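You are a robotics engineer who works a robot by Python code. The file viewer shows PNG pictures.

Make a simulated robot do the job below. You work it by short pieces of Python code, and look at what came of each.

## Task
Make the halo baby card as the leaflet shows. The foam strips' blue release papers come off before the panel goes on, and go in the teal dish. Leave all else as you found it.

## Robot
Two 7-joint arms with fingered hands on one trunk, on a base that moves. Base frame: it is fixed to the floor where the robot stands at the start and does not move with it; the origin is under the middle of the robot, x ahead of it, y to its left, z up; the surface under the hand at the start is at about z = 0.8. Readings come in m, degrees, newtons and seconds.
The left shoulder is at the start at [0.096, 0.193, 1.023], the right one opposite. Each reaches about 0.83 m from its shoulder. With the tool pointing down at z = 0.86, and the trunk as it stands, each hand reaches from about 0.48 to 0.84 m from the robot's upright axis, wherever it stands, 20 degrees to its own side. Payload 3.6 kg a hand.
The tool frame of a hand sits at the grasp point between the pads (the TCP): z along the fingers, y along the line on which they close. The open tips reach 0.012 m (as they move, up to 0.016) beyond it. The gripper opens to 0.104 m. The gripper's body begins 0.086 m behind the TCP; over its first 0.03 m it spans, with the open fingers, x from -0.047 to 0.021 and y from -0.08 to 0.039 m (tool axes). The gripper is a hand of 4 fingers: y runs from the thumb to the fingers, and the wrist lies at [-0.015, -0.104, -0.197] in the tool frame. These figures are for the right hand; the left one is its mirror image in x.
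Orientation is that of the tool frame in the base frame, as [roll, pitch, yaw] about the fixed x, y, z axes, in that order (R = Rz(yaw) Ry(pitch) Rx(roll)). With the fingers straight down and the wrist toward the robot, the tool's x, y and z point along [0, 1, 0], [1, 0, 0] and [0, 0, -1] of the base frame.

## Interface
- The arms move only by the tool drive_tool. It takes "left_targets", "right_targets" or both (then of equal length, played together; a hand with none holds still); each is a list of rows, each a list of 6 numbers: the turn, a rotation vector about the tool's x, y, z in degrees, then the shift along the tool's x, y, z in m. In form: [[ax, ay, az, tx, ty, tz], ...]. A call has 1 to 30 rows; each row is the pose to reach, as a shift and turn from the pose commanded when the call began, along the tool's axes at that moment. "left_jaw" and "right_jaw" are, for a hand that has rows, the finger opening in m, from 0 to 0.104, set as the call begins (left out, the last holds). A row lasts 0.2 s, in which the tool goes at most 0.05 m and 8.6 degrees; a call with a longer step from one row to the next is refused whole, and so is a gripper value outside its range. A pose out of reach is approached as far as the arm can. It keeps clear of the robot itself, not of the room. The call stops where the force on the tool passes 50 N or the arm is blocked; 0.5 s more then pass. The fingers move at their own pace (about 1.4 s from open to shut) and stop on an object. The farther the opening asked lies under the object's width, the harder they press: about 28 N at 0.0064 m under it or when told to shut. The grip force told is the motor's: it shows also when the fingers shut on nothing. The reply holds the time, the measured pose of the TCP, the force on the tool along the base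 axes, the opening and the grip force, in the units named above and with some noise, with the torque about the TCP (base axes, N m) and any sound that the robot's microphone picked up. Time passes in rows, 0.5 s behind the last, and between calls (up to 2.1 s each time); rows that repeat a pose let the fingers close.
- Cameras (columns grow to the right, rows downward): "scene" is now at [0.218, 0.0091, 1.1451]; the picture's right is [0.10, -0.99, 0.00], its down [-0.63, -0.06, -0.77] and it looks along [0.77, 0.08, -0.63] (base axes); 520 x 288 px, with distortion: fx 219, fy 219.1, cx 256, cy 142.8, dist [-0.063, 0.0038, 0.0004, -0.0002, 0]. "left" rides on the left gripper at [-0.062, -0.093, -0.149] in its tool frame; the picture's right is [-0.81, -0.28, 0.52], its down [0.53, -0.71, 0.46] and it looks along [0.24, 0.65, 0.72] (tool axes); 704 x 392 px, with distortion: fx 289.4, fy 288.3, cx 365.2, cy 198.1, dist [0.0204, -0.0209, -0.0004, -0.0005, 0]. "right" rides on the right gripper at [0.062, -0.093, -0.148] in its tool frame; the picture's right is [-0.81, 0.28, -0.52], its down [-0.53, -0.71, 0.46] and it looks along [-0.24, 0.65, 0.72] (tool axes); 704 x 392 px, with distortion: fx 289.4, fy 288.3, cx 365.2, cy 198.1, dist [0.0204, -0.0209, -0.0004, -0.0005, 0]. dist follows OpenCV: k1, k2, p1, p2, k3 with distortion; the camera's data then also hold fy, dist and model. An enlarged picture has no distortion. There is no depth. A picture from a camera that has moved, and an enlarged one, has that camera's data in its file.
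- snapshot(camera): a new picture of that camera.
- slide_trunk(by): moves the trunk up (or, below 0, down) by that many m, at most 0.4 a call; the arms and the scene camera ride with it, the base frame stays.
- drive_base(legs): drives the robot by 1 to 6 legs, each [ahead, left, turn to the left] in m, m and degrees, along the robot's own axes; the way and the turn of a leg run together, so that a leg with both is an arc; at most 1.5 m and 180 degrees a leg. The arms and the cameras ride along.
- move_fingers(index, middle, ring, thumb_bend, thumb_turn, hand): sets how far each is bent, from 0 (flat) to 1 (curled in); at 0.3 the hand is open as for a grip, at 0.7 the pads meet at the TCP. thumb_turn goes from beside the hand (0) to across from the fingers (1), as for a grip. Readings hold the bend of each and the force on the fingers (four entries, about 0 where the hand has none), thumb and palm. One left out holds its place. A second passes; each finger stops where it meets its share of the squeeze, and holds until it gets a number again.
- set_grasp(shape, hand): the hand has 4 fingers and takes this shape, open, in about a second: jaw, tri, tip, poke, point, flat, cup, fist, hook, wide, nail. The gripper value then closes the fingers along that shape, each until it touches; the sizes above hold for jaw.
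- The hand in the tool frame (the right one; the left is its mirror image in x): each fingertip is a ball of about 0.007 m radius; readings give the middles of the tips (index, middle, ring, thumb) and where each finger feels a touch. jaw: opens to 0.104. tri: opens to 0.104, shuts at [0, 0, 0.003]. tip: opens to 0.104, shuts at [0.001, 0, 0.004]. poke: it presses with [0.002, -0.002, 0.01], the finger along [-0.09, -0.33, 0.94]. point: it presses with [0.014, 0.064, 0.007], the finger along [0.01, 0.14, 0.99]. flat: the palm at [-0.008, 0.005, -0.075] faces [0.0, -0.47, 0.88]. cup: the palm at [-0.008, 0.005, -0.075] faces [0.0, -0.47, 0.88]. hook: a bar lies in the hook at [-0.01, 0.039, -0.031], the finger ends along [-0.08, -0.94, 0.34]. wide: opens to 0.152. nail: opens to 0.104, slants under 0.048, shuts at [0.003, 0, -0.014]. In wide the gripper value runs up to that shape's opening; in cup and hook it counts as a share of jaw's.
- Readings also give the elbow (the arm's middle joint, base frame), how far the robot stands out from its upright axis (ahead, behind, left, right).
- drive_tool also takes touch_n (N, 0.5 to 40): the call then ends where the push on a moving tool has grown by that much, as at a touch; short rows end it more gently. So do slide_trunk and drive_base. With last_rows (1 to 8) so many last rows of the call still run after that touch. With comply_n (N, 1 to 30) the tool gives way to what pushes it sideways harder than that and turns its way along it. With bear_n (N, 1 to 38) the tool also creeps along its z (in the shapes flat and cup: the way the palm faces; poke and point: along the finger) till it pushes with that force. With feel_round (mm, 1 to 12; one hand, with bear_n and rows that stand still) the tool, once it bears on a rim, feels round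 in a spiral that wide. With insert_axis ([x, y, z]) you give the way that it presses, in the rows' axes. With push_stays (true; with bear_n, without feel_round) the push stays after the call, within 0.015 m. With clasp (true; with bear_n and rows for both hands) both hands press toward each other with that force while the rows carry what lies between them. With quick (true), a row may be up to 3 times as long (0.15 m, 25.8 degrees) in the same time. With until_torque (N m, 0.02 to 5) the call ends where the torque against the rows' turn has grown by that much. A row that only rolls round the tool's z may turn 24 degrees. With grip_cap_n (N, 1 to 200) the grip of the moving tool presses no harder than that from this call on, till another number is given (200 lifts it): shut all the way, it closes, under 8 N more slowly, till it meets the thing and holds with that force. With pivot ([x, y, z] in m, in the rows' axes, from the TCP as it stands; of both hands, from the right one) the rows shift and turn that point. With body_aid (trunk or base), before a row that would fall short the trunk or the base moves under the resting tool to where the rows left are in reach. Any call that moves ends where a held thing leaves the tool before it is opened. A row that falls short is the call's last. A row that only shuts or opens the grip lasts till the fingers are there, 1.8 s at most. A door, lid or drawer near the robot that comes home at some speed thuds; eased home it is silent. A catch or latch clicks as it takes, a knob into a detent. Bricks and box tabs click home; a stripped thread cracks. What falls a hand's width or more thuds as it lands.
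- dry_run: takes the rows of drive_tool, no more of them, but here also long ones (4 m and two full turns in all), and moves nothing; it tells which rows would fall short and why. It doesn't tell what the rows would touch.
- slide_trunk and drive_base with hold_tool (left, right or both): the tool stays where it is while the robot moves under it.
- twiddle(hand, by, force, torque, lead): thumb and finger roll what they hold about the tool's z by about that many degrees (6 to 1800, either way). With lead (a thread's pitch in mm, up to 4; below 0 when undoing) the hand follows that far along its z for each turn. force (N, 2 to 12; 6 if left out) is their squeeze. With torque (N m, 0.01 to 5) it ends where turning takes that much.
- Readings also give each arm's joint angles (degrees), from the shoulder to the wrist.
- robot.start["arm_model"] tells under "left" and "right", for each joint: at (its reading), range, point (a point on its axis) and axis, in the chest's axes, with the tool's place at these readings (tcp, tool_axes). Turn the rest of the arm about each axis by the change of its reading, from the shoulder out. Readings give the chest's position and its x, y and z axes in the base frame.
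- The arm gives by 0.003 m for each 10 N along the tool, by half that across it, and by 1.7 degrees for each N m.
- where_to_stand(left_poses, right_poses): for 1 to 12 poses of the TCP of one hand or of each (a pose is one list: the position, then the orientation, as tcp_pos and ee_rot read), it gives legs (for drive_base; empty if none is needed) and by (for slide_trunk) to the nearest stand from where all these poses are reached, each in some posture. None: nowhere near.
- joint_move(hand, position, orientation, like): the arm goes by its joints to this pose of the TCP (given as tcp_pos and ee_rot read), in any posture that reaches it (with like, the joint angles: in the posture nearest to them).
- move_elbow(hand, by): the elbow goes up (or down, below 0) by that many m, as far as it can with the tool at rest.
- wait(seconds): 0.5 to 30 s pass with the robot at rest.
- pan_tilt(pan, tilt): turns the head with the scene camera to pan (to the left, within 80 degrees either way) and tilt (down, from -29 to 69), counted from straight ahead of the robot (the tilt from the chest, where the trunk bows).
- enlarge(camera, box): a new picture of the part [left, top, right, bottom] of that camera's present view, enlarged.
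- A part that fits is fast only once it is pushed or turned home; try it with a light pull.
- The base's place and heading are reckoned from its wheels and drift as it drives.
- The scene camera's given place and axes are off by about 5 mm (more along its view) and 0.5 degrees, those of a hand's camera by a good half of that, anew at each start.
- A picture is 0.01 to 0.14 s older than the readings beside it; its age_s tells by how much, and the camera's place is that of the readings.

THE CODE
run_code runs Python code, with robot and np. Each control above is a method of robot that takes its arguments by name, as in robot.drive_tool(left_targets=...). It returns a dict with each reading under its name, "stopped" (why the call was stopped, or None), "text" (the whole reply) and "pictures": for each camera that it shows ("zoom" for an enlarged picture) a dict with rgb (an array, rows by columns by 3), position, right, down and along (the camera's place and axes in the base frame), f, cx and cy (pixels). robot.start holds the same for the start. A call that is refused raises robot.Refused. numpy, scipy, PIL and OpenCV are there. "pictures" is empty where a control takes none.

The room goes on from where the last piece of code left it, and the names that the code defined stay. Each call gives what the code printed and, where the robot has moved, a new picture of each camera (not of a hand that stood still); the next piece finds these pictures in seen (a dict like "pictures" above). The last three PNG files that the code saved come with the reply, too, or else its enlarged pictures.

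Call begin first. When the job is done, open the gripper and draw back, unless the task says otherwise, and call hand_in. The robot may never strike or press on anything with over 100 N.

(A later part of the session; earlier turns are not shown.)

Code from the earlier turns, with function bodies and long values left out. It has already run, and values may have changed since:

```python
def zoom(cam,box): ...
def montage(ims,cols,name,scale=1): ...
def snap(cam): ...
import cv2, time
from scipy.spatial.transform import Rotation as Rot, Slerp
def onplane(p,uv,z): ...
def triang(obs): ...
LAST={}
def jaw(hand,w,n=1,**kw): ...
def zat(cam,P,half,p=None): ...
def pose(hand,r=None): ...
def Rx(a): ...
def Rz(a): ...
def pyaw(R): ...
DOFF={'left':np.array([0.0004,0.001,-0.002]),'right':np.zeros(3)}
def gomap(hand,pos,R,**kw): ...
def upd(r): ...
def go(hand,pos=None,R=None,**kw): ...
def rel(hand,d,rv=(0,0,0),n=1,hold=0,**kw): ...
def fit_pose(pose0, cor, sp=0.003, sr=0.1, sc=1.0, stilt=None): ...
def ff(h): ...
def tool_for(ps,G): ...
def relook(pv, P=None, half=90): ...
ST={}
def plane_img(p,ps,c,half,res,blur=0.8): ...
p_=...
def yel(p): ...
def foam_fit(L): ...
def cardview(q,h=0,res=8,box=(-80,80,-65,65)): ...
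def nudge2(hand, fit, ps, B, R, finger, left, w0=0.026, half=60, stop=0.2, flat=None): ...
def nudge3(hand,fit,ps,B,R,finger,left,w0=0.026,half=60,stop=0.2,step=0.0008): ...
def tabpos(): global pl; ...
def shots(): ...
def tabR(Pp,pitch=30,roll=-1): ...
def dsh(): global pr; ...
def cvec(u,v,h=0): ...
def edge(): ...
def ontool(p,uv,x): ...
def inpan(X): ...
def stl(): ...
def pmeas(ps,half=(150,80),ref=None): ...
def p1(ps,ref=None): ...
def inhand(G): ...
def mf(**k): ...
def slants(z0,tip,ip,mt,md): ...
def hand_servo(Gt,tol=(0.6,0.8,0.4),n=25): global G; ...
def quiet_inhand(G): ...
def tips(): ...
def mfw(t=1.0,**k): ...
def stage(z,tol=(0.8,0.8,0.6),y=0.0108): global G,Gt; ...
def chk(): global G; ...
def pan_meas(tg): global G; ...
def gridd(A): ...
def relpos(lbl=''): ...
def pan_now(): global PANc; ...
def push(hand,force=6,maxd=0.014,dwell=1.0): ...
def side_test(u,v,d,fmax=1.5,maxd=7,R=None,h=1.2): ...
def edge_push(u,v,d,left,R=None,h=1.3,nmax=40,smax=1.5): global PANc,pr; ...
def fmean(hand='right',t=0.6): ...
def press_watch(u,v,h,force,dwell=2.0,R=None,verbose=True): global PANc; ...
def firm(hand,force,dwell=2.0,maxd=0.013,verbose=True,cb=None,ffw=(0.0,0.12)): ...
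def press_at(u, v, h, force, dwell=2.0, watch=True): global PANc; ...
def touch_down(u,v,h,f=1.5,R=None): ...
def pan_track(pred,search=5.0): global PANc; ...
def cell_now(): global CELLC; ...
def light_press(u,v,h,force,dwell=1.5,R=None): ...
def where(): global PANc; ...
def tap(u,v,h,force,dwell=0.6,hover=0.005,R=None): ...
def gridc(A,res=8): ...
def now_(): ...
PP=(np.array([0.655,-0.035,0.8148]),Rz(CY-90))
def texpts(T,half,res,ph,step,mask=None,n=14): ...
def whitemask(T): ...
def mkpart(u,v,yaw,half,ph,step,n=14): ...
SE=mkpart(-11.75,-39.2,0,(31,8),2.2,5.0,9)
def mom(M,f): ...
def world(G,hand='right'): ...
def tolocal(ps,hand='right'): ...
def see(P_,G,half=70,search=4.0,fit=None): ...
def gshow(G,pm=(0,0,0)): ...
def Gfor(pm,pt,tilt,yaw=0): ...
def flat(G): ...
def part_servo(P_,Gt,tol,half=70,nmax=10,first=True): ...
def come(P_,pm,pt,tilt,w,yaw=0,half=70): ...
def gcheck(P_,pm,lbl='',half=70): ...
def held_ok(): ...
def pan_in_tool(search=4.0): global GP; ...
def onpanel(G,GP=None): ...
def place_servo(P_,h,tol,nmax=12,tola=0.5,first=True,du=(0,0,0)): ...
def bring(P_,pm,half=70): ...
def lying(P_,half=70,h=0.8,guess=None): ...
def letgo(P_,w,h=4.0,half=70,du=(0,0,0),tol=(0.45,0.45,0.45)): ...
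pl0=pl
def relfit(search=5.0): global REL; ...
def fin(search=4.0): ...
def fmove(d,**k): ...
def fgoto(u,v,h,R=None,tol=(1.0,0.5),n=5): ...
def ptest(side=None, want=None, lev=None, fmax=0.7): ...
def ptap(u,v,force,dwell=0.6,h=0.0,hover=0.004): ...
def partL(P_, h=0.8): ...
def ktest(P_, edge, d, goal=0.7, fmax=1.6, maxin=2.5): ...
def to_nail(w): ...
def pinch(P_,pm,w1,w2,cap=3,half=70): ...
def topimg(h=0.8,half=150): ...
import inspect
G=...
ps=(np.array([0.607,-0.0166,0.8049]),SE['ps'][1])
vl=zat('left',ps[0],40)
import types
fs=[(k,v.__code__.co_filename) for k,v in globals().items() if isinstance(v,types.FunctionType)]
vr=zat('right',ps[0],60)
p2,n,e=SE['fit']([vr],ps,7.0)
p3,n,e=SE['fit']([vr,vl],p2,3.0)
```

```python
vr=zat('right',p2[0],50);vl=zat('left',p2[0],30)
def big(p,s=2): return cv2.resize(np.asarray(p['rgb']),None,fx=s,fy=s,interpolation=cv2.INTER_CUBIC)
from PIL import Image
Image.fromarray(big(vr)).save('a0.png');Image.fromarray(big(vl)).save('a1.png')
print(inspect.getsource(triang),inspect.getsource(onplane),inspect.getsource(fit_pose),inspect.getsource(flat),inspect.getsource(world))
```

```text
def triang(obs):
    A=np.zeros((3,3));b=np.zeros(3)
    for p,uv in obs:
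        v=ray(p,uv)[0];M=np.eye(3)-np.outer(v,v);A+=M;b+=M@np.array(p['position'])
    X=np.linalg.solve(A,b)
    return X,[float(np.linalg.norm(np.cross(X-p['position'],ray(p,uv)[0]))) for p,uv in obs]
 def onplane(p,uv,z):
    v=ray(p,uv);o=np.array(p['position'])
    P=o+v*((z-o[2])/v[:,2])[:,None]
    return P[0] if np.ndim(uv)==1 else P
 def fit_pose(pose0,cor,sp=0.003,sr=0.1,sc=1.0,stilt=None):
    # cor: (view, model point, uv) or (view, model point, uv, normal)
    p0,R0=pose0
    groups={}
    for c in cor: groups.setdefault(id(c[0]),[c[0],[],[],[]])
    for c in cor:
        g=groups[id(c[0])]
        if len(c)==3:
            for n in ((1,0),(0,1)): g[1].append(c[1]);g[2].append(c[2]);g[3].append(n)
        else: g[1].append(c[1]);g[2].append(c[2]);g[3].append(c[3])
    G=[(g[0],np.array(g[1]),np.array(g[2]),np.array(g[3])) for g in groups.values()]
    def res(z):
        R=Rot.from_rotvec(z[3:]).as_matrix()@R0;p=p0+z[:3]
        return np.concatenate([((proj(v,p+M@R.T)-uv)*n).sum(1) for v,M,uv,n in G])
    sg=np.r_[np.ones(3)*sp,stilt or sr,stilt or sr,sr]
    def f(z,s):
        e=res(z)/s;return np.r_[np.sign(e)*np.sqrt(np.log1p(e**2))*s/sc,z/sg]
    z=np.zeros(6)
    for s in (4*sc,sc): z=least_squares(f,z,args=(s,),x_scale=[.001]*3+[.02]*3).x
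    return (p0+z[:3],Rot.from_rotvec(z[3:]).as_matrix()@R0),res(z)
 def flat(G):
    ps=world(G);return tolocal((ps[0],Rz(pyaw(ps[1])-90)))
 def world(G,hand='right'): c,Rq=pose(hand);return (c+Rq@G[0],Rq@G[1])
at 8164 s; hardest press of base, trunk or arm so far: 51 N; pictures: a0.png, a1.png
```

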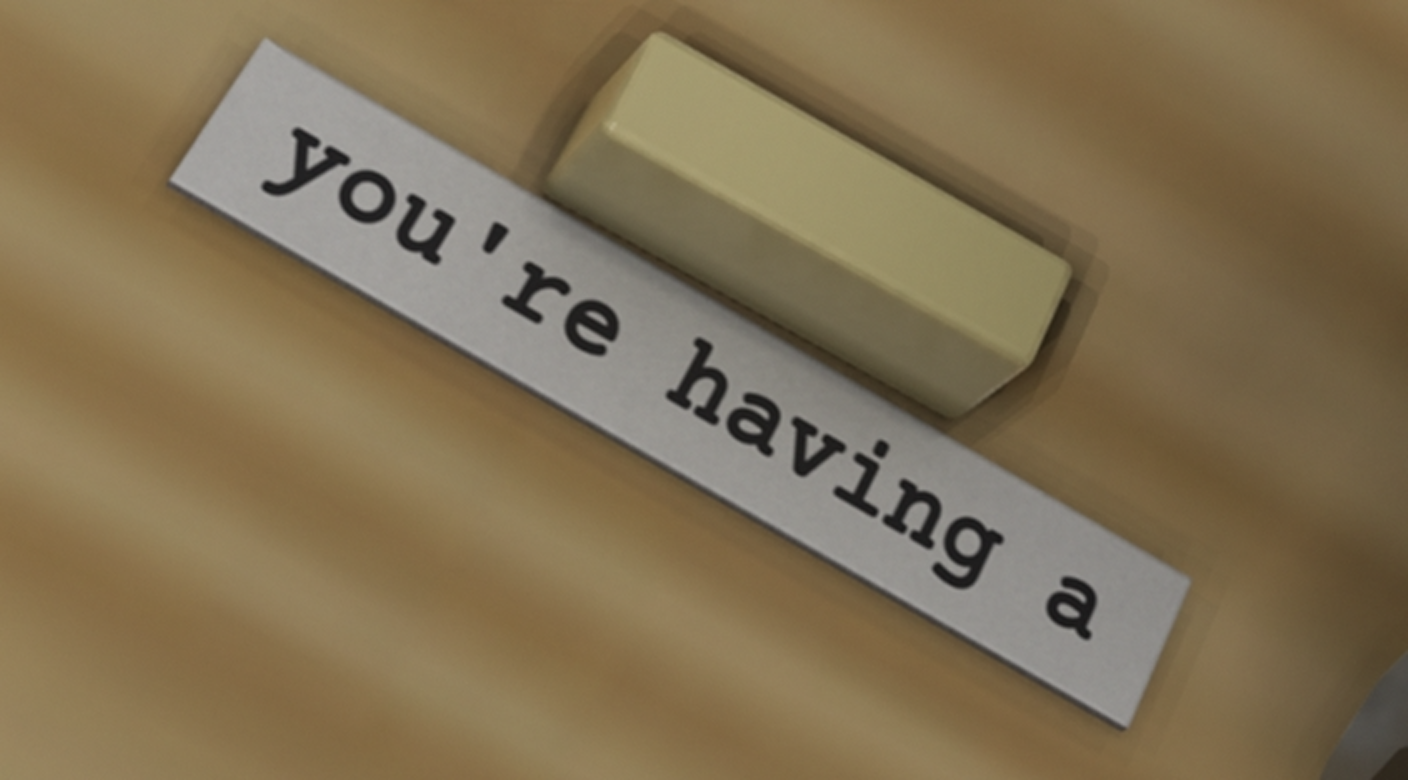

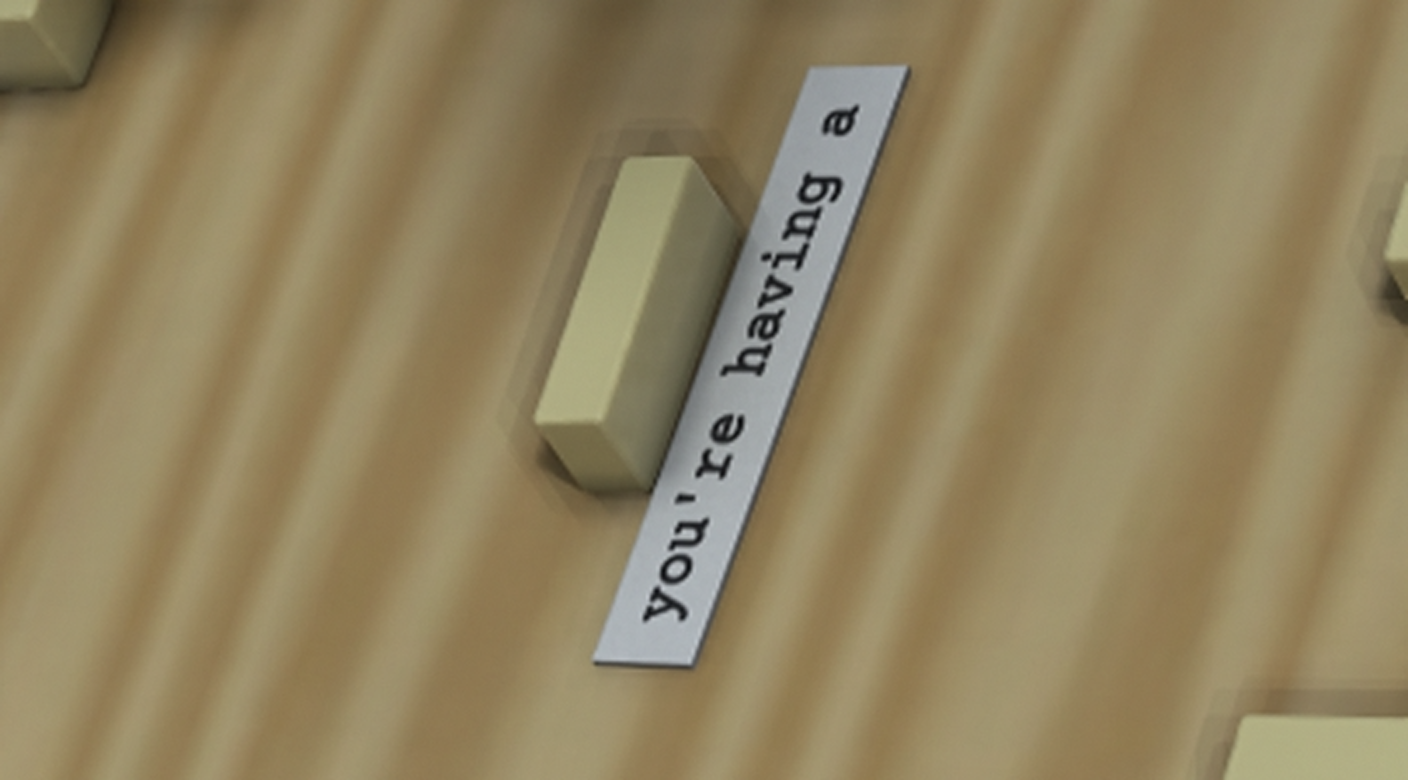

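```python
prs={'sFL':((265,38),(594,661)),'sNL':((168,180),(694,663)),'sFR':((1190,580),(810,67)),'sNR':((1127,726),(907,66)),
'rFL':((655,31),(534,421)),'rNL':((608,128),(603,421)),'rFR':((1073,268),(625,156)),'rNR':((1031,364),(692,156)),'rNLb':((542,190),(650,492))}
XS={}
for k,(a,b) in prs.items():
    X,e=triang([(vr,(np.array(a)+.5)/2-.5),(vl,(np.array(b)+.5)/2-.5)]);XS[k]=X;print(k,(X*1000).round(1),(np.array(e)*1000).round(2))
print(SE['ps'][0],PP[0])
for a,b in (('sFL','sFR'),('sFL','sNL'),('sFR','sNR'),('rFL','rFR'),('rFL','rNL')): print(a,b,np.linalg.norm(XS[a]-XS[b])*1000)
```

```text
sFL [612.9  12.5 813.9] [1.94 1.94]
sNL [604.7  13.8 814. ] [1.99 1.99]
sFR [604.7 -39.2 814.6] [1.87 1.87]
sNR [597.1 -38.4 813.9] [1.9 1.9]
rFL [616.5  -2.7 823.5] [1.79 1.79]
rNL [611.3  -2.5 822.7] [1.9 1.9]
rFR [613.3 -25.6 824.2] [1.77 1.77]
rNR [608.2 -25.3 823.3] [1.86 1.86]
rNLb [611.3  -2.2 813.8] [1.87 1.87]
[ 0.6176 -0.0184  0.8147] [ 0.655  -0.035   0.8148]
sFL sFR 52.42506004683444
sFL sNL 8.300552948387608
sFR sNR 7.739328044213212
rFL rFR 23.15082042075834
rFL rNL 5.192935443894393
at 8164 s; hardest press of base, trunk or arm so far: 51 N; pictures: none, as the robot has not moved
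```

```python
M=SE['M'];ys,xs=np.nonzero(M);print(M.shape,(xs.max()-xs.min())*.125,(ys.max()-ys.min())*.125)
for zb in (0.8041,0.809,0.8135):
    Q={k:onplane(vr,(np.array(a)+.5)/2-.5,zb+(0.0008 if k[0]=='s' else 0.0 if k[-1]=='b' else 0.010)) for k,(a,b) in prs.items()}
    print(zb,{k:(v[:2]*1000).round(1).tolist() for k,v in Q.items()},np.linalg.norm(Q['sFL']-Q['sFR'])*1000,np.linalg.norm(Q['sNL']-Q['sNR'])*1000)
print(vr['position'],vr['tcp'][0],vl['position'],pl0['position'])
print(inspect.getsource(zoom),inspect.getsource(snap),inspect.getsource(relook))
G=see(SE,tolocal(p2),70,3.0);print(world(G)[0],gshow(G))
```

```text
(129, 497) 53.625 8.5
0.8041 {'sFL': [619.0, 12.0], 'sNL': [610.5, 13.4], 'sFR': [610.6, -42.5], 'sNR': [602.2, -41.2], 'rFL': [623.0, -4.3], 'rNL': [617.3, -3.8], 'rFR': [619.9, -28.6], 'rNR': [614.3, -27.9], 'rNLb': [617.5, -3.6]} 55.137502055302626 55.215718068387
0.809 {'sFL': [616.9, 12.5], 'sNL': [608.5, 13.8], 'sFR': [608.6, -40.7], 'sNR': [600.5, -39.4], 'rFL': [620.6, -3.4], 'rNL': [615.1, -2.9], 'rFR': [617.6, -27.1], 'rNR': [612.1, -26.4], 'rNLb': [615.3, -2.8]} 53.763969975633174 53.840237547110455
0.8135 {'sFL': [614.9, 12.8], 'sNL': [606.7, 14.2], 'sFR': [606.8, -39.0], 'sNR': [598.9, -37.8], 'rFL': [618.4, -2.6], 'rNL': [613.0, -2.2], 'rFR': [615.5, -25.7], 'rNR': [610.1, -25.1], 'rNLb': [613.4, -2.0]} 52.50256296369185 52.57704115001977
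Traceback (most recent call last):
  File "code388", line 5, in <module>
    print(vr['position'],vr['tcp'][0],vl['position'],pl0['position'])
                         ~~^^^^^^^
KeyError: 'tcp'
at 8164 s; hardest press of base, trunk or arm so far: 51 N; pictures: none, as the robot has not moved
```

```python
G=see(SE,tolocal((np.array([0.6085,-0.0145,0.8049]),Rz(-99))),55,6.0);G=see(SE,G,55,2.0);print(world(G)[0],pyaw(world(G)[1]),gshow(G))
ST['psw']=(world(G)[0],Rz(pyaw(world(G)[1])-90))
v_=ST['v'];T=plane_img(v_,ST['psw'],(0,0),(40,25),0.1);Image.fromarray(T).save('a0.png')
```

```text
[ 0.6089 -0.0182  0.8046] -8.884064038585441 [ 23.2  -11.35  49.72] [ 1.6 -0.2  1.8] (15, np.float64(0.03))
at 8167 s; hardest press of base, trunk or arm so far: 51 N; pictures: a0.png
```

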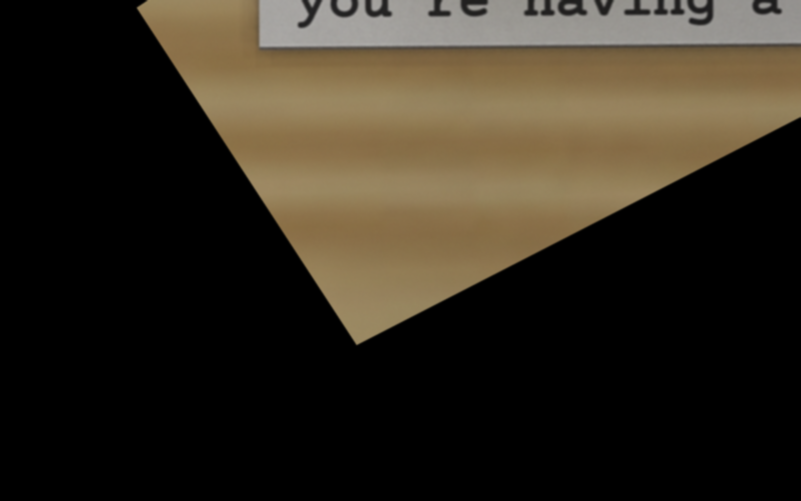

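```python
PS0=ST['psw']
for w in (0.03,0.018,0.012,0.008,0.004):
    jaw('right',w,4,grip_cap_n=3);print(w,LAST['right_grip_width'],np.array(LAST['right_fingertips'])[[0,3]]*1000,LAST['right_bend'])
jaw('right',0.018,4)
```

```text
0.03 0.0297 [[  3.   22.1 -13.9]
 [  2.2 -22.5 -15. ]] [0.7, 0.93, 0.95, 0.5, 1.0]
0.018 0.0189 [[  2.3  16.  -13.7]
 [  3.2 -17.2 -15.6]] [0.73, 0.93, 0.95, 0.5, 1.0]
0.012 0.0129 [[  3.4  13.2 -13.7]
 [  3.3 -15.1 -15.4]] [0.73, 0.93, 0.95, 0.5, 1.0]
0.008 0.0093 [[  3.2  12.3 -13.6]
 [  3.2 -11.7 -15.2]] [0.74, 0.93, 0.95, 0.5, 1.0]
0.004 0.0035 [[  4.1   8.7 -13.7]
 [  2.6  -9.6 -14.6]] [0.74, 0.93, 0.95, 0.5, 1.0]
at 8180 s; hardest press of base, trunk or arm so far: 51 N; pictures: scene, right
```

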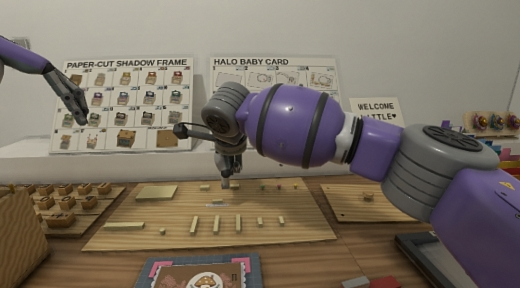

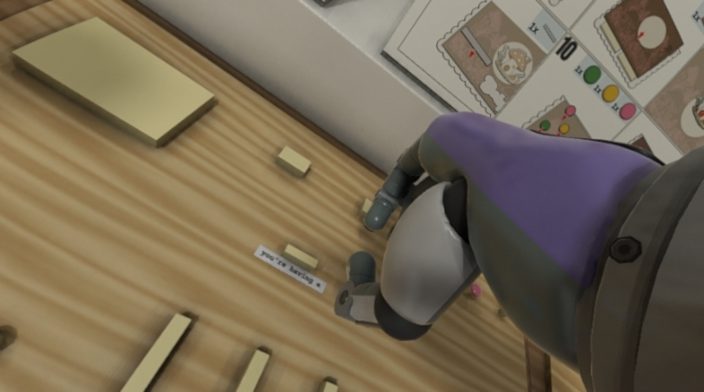

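```python
def nst(l=''):
    t=LAST.get('right_touch');print(l,'z',round(pose('right')[0][2]*1000,1),'w',LAST['right_grip_width'],ff('right')[[0,4]],'F',LAST.get('right_mean force',LAST['right_force']),'touch',None if t is None else [None if q is None else (np.array(q)*1000).round(1).tolist() for q in (t[0],t[3])],'tips',(np.array(LAST['right_fingertips'])[[0,3]]*1000).round(1).tolist(),LAST['stopped'] or '')
def Rtool(ps,tilt,yaw=0): return tool_for(ps,Gfor((0,0,0),(0,0,0),tilt,yaw))[1]
for tilt in (-4,0,4): print(tilt,Rtool(PS0,tilt)[2].round(3))
Rq=Rtool(PS0,0);sg=1 if Rtool(PS0,4)[2,1]>0 else -1;print('tilt sign for thumb lower',sg)
Rq=Rtool(PS0,sg*3.5)
tp=np.array([0.604,-0.070,0.8041])-Rq@np.array([0.003,-0.001,-0.007])
gomap('right',tp+[0,0,0.03],Rq);go('right',tp+[0,0,0.004],Rq,step=0.01)
rel('right',[0,0,-0.007],n=7,touch_n=1.0);nst('touch')
upd(robot.drive_tool(right_targets=[[0]*6]*6,bear_n=3));nst('bear')
montage([zat('left',tp,22),zat('right',tp+[0,0,0.007],70)],2,'a0.png')
```

```text
-4 [ 0.     0.07  -0.998]
0 [ 0.  0. -1.]
4 [ 0.    -0.07  -0.998]
tilt sign for thumb lower -1
touch z 800.1 w 0.0185 [0.1 0.1] F [0.3, -0.9, 0.7] touch None tips [[3.0, 15.9, -14.5], [3.2, -16.7, -14.5]] stopped in row 4 (right hand): the force on the tool changed by as much as was asked; the commanded pose now lies on the row's line, as far along as the tool got
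bear z 799.9 w 0.0182 [0.1 2.4] F [-0.75, -0.02, 2.89] touch [None, [1.3, -18.4, -8.0]] tips [[3.0, 15.9, -14.5], [2.0, -17.3, -14.8]]
at 8189 s; hardest press of base, trunk or arm so far: 51 N; pictures: scene, right, a0.png
```

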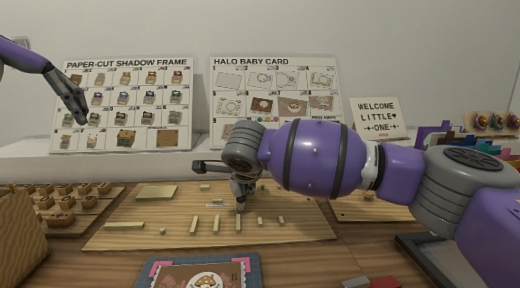

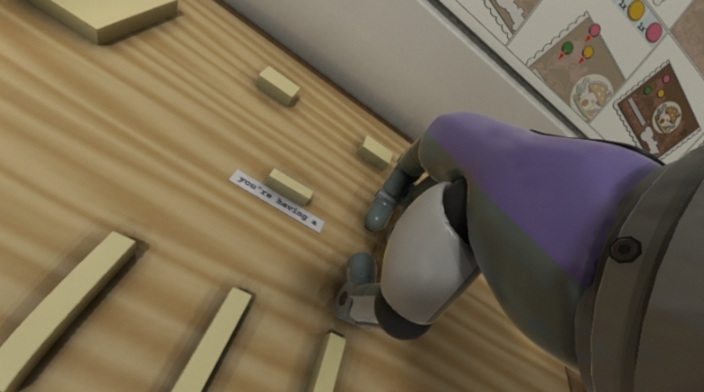

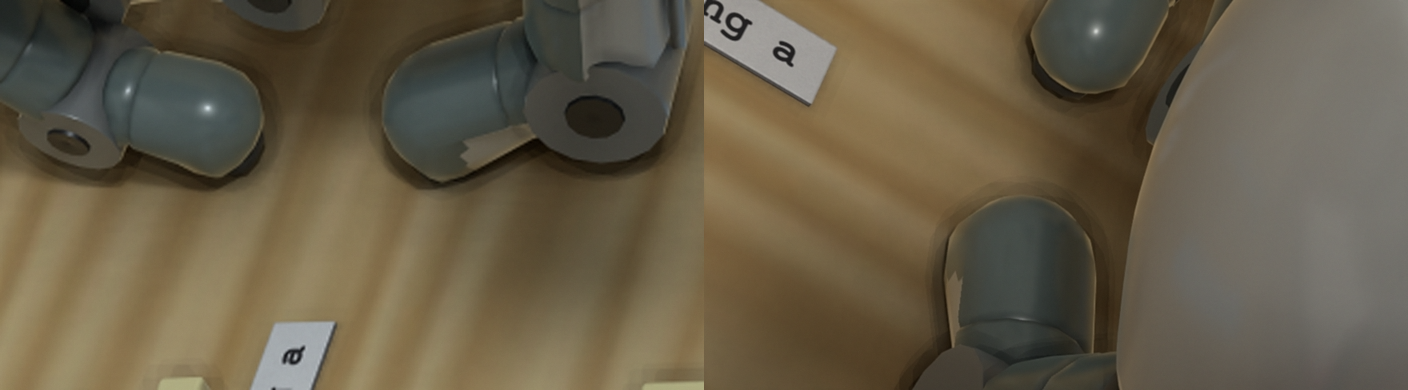

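```python
def retilt(dt):
    c,Rq=pose('right');R2=Rq@Rx(dt);piv=np.array([0.003,-0.001,-0.008]);rel('right',Rq@piv-R2@piv+[0,0,0.001],np.degrees(Rot.from_matrix(R2@Rq.T).as_rotvec()),n=2)
def tiltnow(): return -np.degrees(np.arcsin(pose('right')[1][2,1]))
def seeS(l=''):
    G=see(SE,tolocal(PS0),70,5.0);print(l,gshow(G),world(G)[0].round(4),'tilt',round(tiltnow(),1));return G
seeS()
for t in (-2,-0.5,1):
    rel('right',[0,0,0.002],n=1);Rq=Rtool(PS0,t);c,R0=pose('right');piv=np.array([0.003,-0.001,-0.008]);go('right',c+R0@piv-Rq@piv,Rq)
    upd(robot.drive_tool(right_targets=[[0]*6]*10,bear_n=3));nst('bear');seeS()
```

```text
[55.28 -4.26 -5.12] [ 4.4 -0.1  0.1] (14, np.float64(0.04)) [ 0.6108 -0.0173  0.8048] tilt -3.5
bear z 799.8 w 0.0183 [0.  2.7] F [-0.63, 0.01, 2.71] touch [None, [2.6, -17.4, -6.6]] tips [[3.0, 15.9, -14.5], [2.6, -17.4, -14.6]] 
 [55.32 -4.75 -5.18] [ 2.9 -0.2 -0.4] (14, np.float64(0.04)) [ 0.6093 -0.017   0.8051] tilt -2.1
bear z 799.9 w 0.0185 [3.2 0.1] F [-0.11, -0.09, 2.98] touch [[6.3, 11.9, -6.8], None] tips [[3.0, 15.9, -14.5], [3.3, -17.8, -14.9]] 
 [54.26 -4.65 -6.08] [1.6 0.2 0.1] (14, np.float64(0.04)) [ 0.6098 -0.0175  0.8057] tilt -0.7
bear z 798.9 w 0.018 [3.5 0. ] F [0.77, -0.26, 2.78] touch [[6.4, 16.3, -7.2], None] tips [[3.6, 15.7, -13.6], [3.3, -17.8, -14.9]] 
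 [55.31 -4.8  -5.14] [-0.4  0.2 -0.5] (15, np.float64(0.04)) [ 0.6075 -0.0181  0.804 ] tilt 1.2
at 8206 s; hardest press of base, trunk or arm so far: 51 N; pictures: scene, right, 18919_zoom.png, 18923_zoom.png, 18927_zoom.png
```

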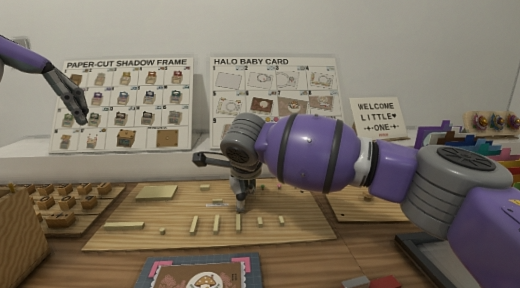

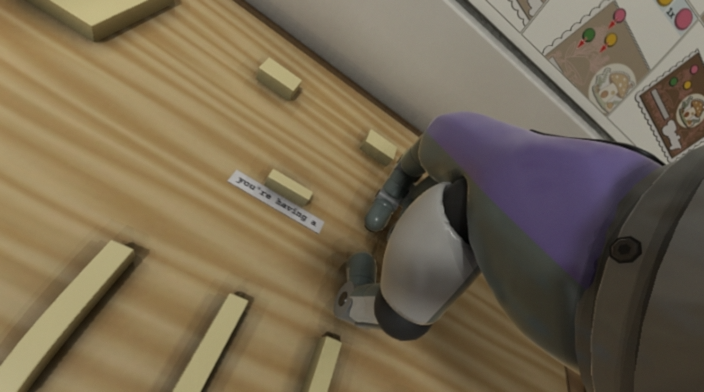

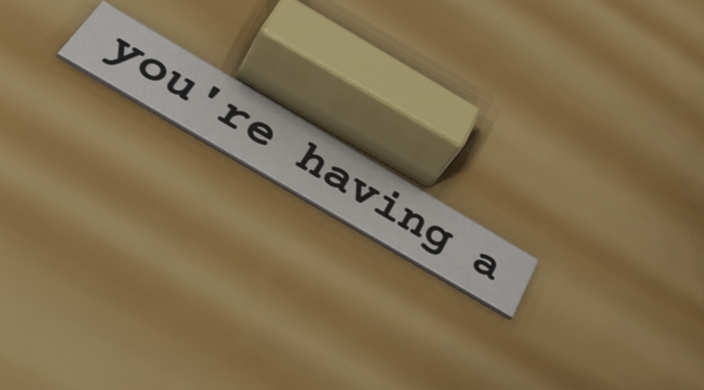

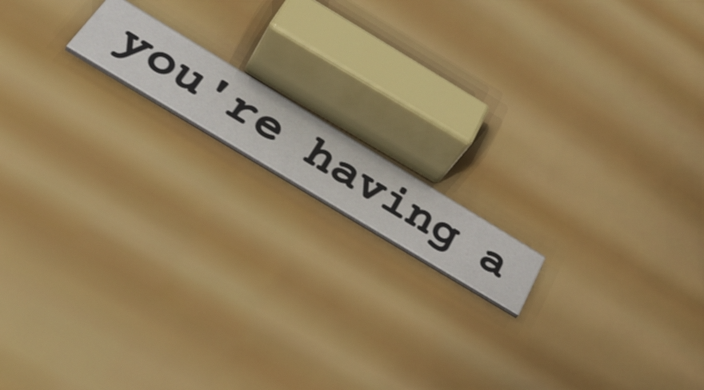

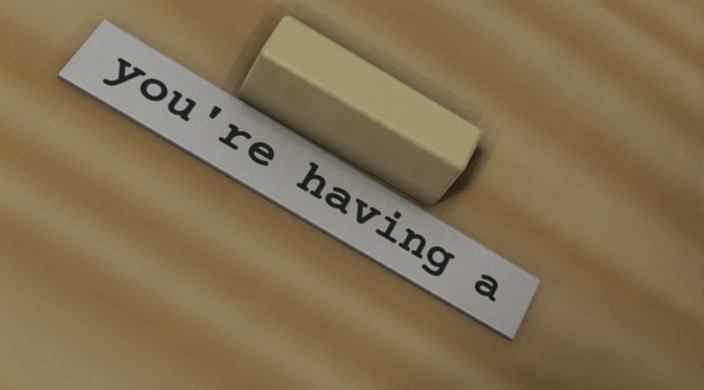

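```python
def settilt(t):
    rel('right',[0,0,0.002],n=1);Rq=Rtool(PS0,t);c,R0=pose('right');piv=np.array([0.003,-0.001,-0.008]);go('right',c+R0@piv-Rq@piv,Rq)
settilt(-1.5);jaw('right',0.012,4,grip_cap_n=4)
upd(robot.drive_tool(right_targets=[[0]*6]*10,bear_n=3));nst('bear');print(tiltnow())
for w in (0.008,0.004):
    upd(robot.drive_tool(right_targets=[[0]*6]*8,bear_n=3,right_jaw=w));nst('close %.3f'%w);print(tiltnow())
c=pose('right')[0]+[0,0,0.006]
montage([zat('left',c,14),zat('right',c,50),zat('scene',c,14)],2,'a0.png')
```

```text
bear z 799.7 w 0.012 [0.7 1.7] F [-0.08, 0.05, 2.78] touch [[7.2, 9.1, -6.3], [2.5, -14.4, -6.9]] tips [[3.4, 13.3, -14.1], [1.9, -14.4, -15.0]] 
-1.4999908593983349
close 0.008 z 798.8 w 0.007 [2.  0.9] F [0.0, -0.35, 2.62] touch [[7.3, 13.4, -7.1], [3.1, -10.3, -8.2]] tips [[3.9, 9.0, -13.8], [3.1, -9.7, -15.7]] 
-1.5999902497178748
close 0.004 z 798.3 w 0.0044 [2.7 0.9] F [0.58, -0.32, 1.95] touch [[7.1, 10.1, -7.1], [3.4, -9.4, -7.0]] tips [[3.9, 9.0, -13.8], [2.1, -9.1, -14.8]] stopped in row 4 (right hand): the held thing left the tool; the commanded pose is now the measured one
-1.5999902497178748
at 8220 s; hardest press of base, trunk or arm so far: 51 N; pictures: scene, right, a0.png
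```

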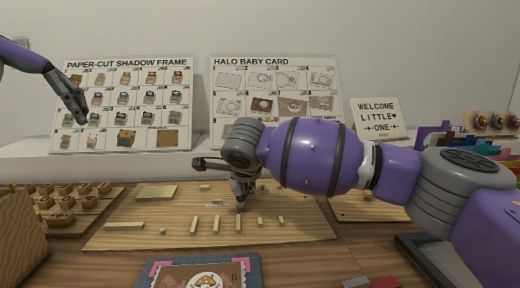

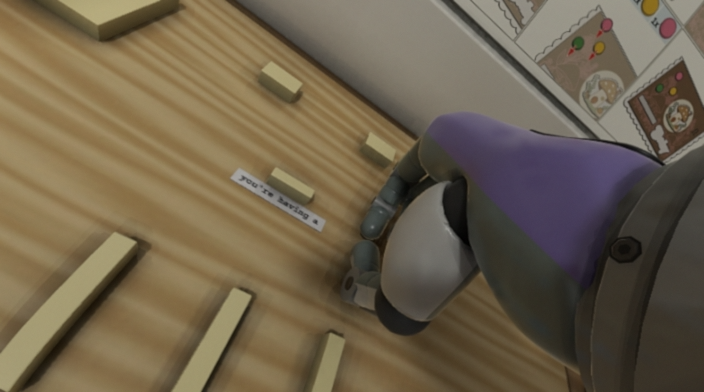

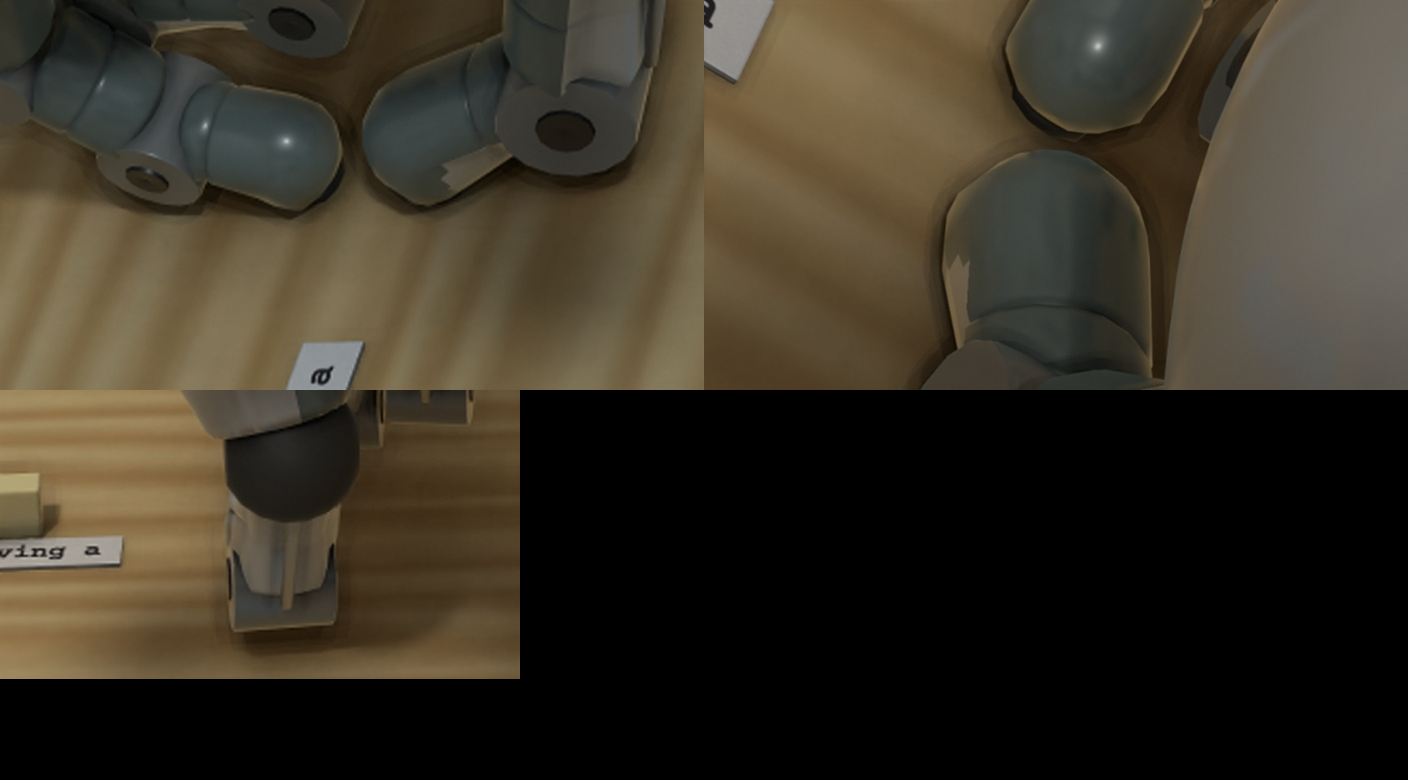

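```python
rel('right',[0,0,0.003],n=2);jaw('right',0.0125,4,grip_cap_n=4);rel('right',[0,0,0.014],n=3)
PMS=(21.5,0,0);ST['psw']=PS0
ok=part_servo(SE,Gfor(PMS,(3.2,-0.5,9),-1.5),(0.8,0.8,1.2),70,6);print(ok,gshow(ST['G'],PMS),tiltnow())
ok=part_servo(SE,Gfor(PMS,(3.2,-0.5,-3.5),-1.5),(0.6,0.6,0.8),70,10);print(ok,gshow(ST['G'],PMS),tiltnow());nst()
c=pose('right')[0]+[0,0,0.006]
montage([zat('left',c,20),ST['v']],2,'a0.png')
```

```text
0 [ 2.46 -0.38  0.75] [ 0.1  -0.02 -0.  ] [0.  0.1] 0.2
   1 [-0.02 -0.71  0.65] [ 0.2  -0.03 -0.04] [0.1 0. ] 0.0
servo ok after 1 [-0.02 -0.71  0.65] [ 0.2  -0.03 -0.04]
True [3.16 0.19 9.78] [ 2.1  0.1 -0. ] (15, np.float64(0.04)) -1.4999908593983349
   0 [ 0.85  0.82 -0.68] [-0.3   0.05  0.05] [0.1 0. ] 0.3
   1 [-0.04  1.   -0.48] [-0.3   0.05  0.02] [0.1 0.1] 0.3
   2 [-0.07  1.   -0.44] [-0.3   0.05  0.11] [0.1 0.1] 0.3
   3 [-0.21 -0.03  0.63] [-0.31 -0.05 -0.04] [0.  0.1] -0.4
servo ok after 3 [-0.21 -0.03  0.63] [-0.31 -0.05 -0.04]
True [ 2.97 -0.47 -2.83] [ 2.1  0.4 -0. ] (15, np.float64(0.03)) -1.5999780618931174
 z 801.7 w 0.0124 [0.  0.1] F [0.6, 1.1, -0.4] touch None tips [[3.0, 12.5, -13.8], [2.0, -13.9, -14.8]]
at 8237 s; hardest press of base, trunk or arm so far: 51 N; pictures: scene, right, a0.png
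```

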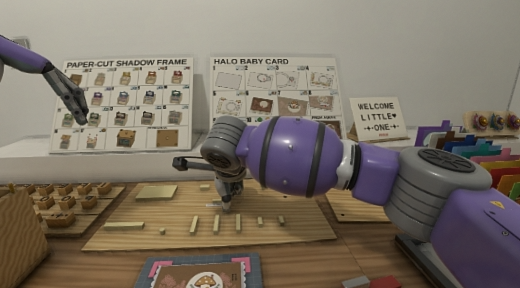

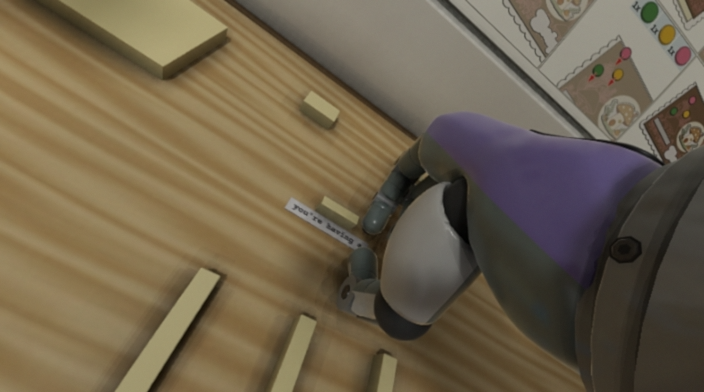

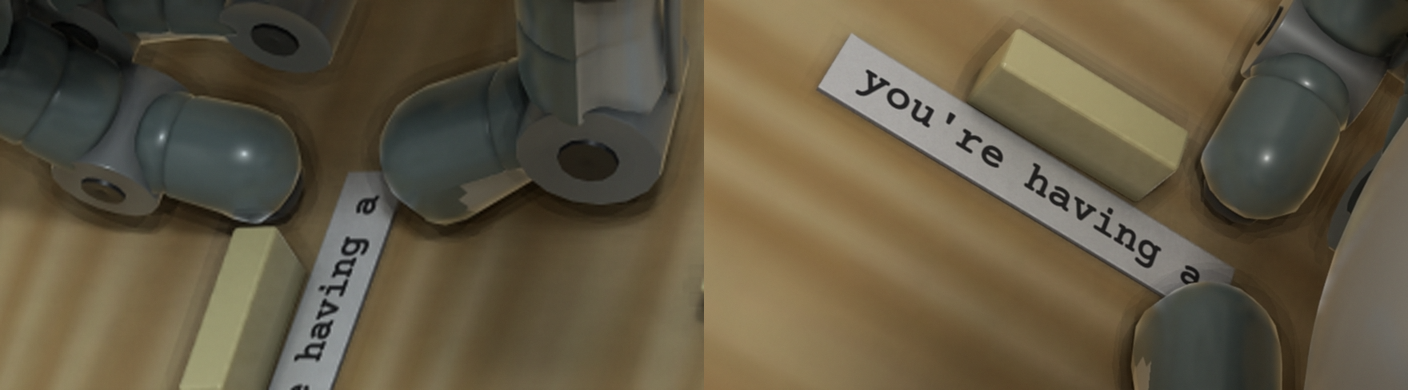

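```python
upd(robot.drive_tool(right_targets=[[0]*6]*10,bear_n=3));nst('bear');gcheck(SE,PMS)
c=pose('right')[0]+[0,0,0.006];ims=[zat('left',c,20),ST['v']]
upd(robot.drive_tool(right_targets=[[0]*6]*8,bear_n=3,right_jaw=0.007,grip_cap_n=4));nst('close');gcheck(SE,PMS)
montage(ims+[zat('left',c,20),ST['v']],2,'a0.png')
```

```text
bear z 798.8 w 0.0125 [1.  1.5] F [-0.26, -0.04, 2.27] touch [[7.1, 8.9, -6.5], [3.2, -13.9, -6.8]] tips [[2.9, 13.3, -13.2], [2.0, -13.9, -14.8]] 
 0.0125 [1.  1.5] [ 2.56 -0.08 -5.4 ] [1.9 0.1 0.2] (15, np.float64(0.05)) None []
close z 797.5 w 0.0077 [2.3 2. ] F [0.28, -0.18, 2.26] touch [[7.1, 9.7, -7.9], [1.4, -6.8, -9.1]] tips [[4.3, 9.9, -15.4], [1.9, -11.2, -15.8]] 
 0.0077 [2.3 2. ] [ 2.56 -0.24 -6.75] [ 1.8  0.4 -0.7] (14, np.float64(0.06)) None []
at 8246 s; hardest press of base, trunk or arm so far: 51 N; pictures: scene, right, a0.png
```

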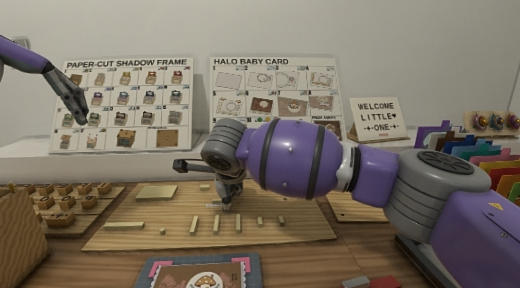

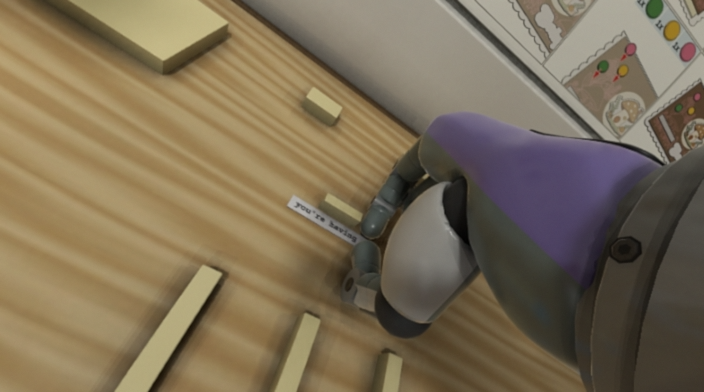

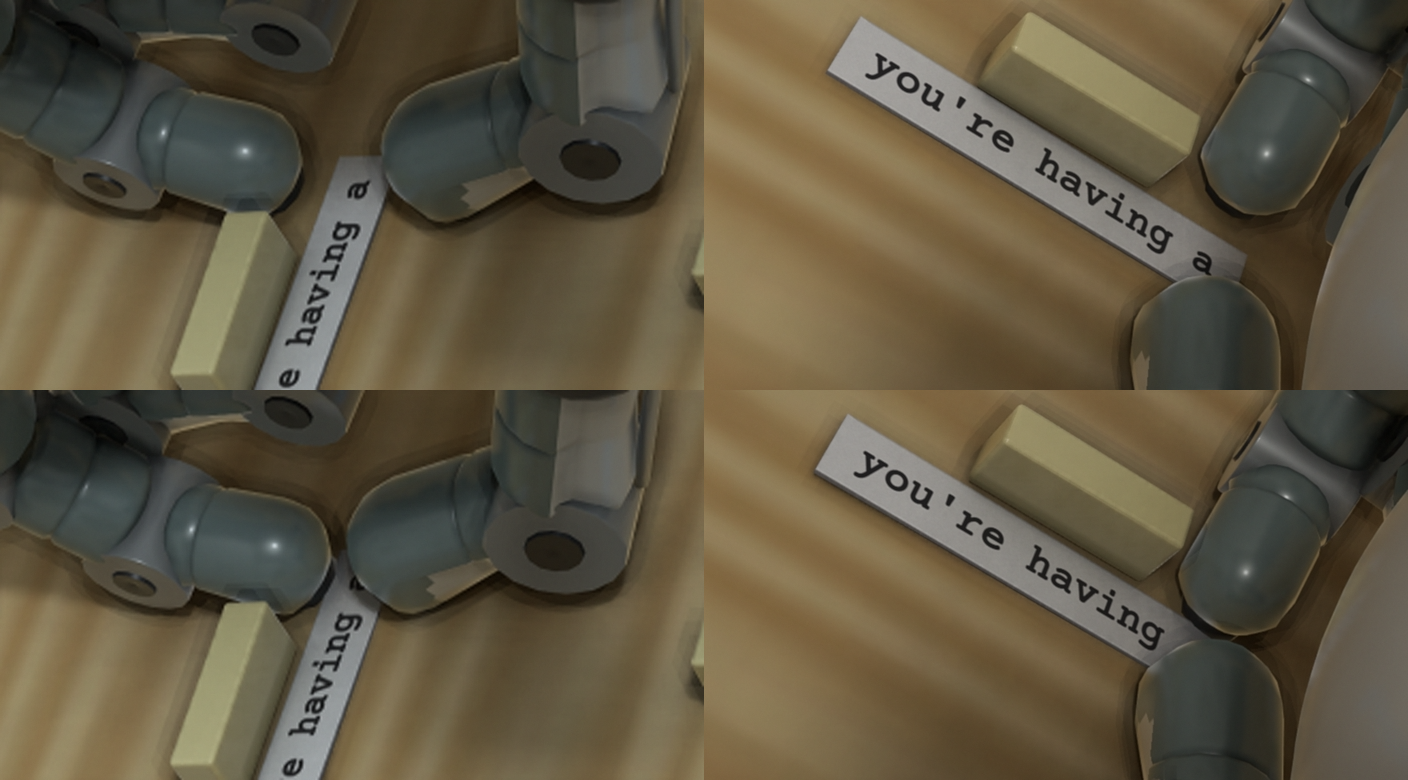

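```python
upd(robot.drive_tool(right_targets=[[0]*6]*10,bear_n=3,right_jaw=0.0,grip_cap_n=4));nst('shut');gcheck(SE,PMS)
ims=[zat('left',c,20),ST['v']]
upd(robot.wait(seconds=1));nst('wait');gcheck(SE,PMS)
montage(ims+[zat('left',c,20),ST['v']],2,'a0.png')
```

```text
shut z 798.8 w 0.0056 [4.1 2.8] F [0.58, 0.02, 3.39] touch [[6.7, 5.7, -7.8], [-0.1, -5.6, -7.4]] tips [[2.6, 8.8, -14.2], [2.8, -9.1, -15.9]] 
 0.0056 [4.1 2.8] [ 2.56 -0.67 -6.03] [ 2.8  1.  -0.8] (14, np.float64(0.03)) None []
wait z 798.8 w 0.0056 [4.1 2.7] F [0.37, -0.02, 2.91] touch [[7.4, 6.1, -7.7], [0.3, -6.7, -8.6]] tips [[2.6, 8.8, -14.2], [2.8, -9.1, -15.9]] 
 0.0056 [4.1 2.7] [ 2.55 -0.67 -6.01] [ 2.8  1.  -0.8] (14, np.float64(0.03)) None []
at 8255 s; hardest press of base, trunk or arm so far: 51 N; pictures: scene, a0.png
```

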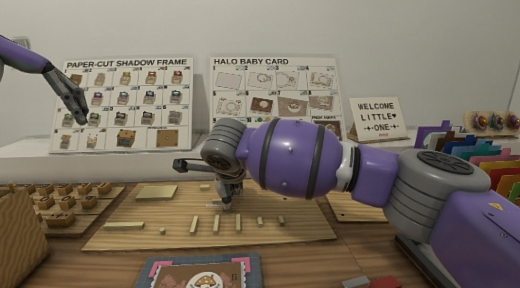

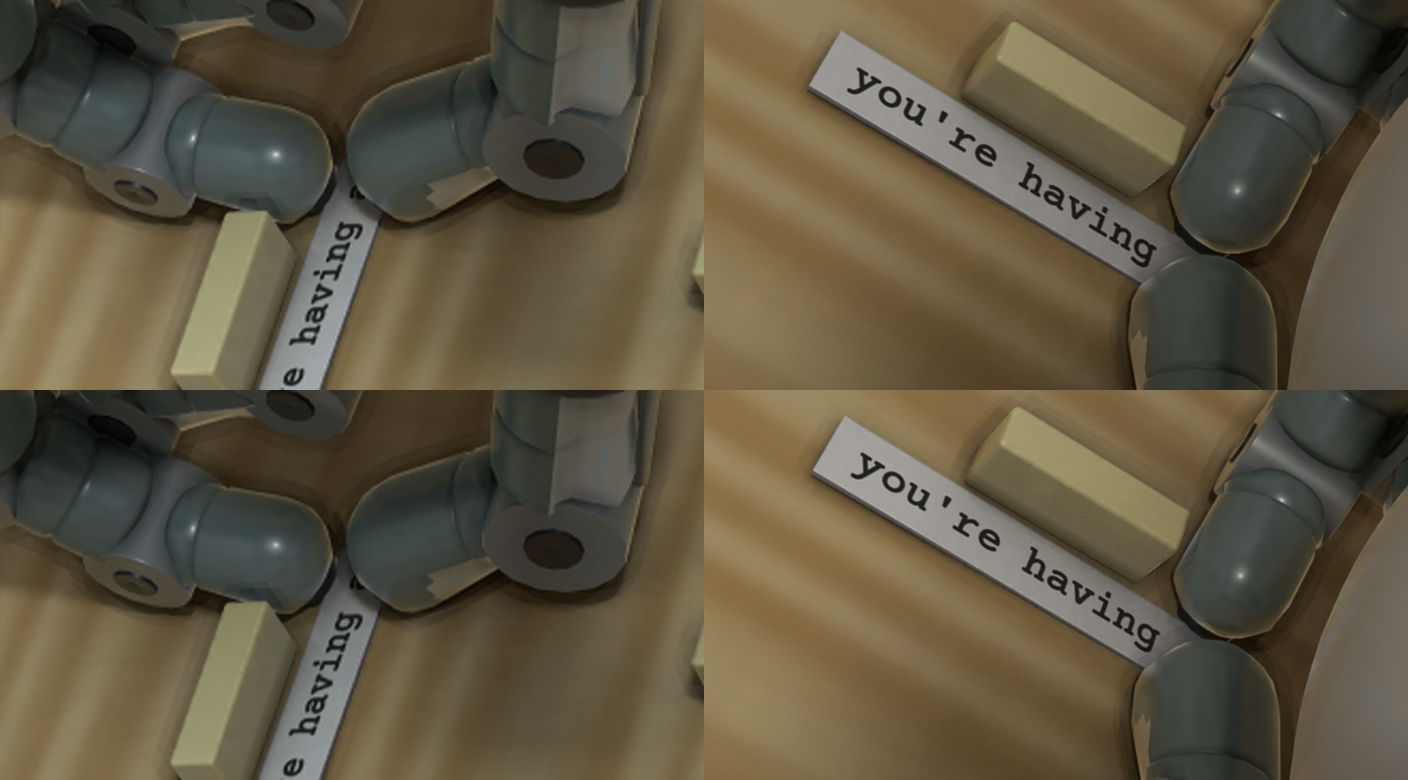

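```python
ims=[]
for k in range(3):
    rel('right',[0,0,0.001],n=2,hold=1);nst('up');gcheck(SE,PMS)
    if ff('right')[[0,4]].min()<0.4: break
ims=[zat('left',c,20),ST['v']]
upd(robot.wait(seconds=2));nst('wait');gcheck(SE,PMS)
montage(ims+[zat('left',c,20),ST['v']],2,'a0.png')
```

```text
up z 798.8 w 0.0056 [4.  2.6] F [0.1, -1.4, 3.1] touch [[6.8, 5.5, -7.7], [-0.5, -6.2, -8.8]] tips [[2.6, 8.8, -14.2], [2.8, -9.1, -15.9]] 
 0.0056 [4.  2.6] [ 2.34 -0.67 -5.99] [ 2.8  1.  -1.2] (14, np.float64(0.03)) None []
up z 799.2 w 0.0007 [0.  0.1] F [-0.4, -0.6, 0.2] touch None tips [[4.2, 5.3, -15.2], [2.4, -7.4, -15.9]] stopped in row 3 (right hand): the held thing left the tool; the commanded pose is now the measured one
 0.0007 [0.  0.1] [ 1.6  -1.04 -5.85] [ 2.1  0.7 -0.7] (13, np.float64(0.04)) stopped in row 3 (right hand): the held thing left the tool; the commanded pose is now the measured one []
wait z 799.1 w 0.0003 [0.  0.1] F [-0.01, -0.21, 0.36] touch None tips [[4.2, 5.3, -15.2], [2.3, -6.5, -16.2]] 
 0.0003 [0.  0.1] [ 1.58 -1.03 -5.86] [ 2.1  0.5 -0.6] (13, np.float64(0.03)) None []
at 8265 s; hardest press of base, trunk or arm so far: 51 N; pictures: scene, right, a0.png
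```

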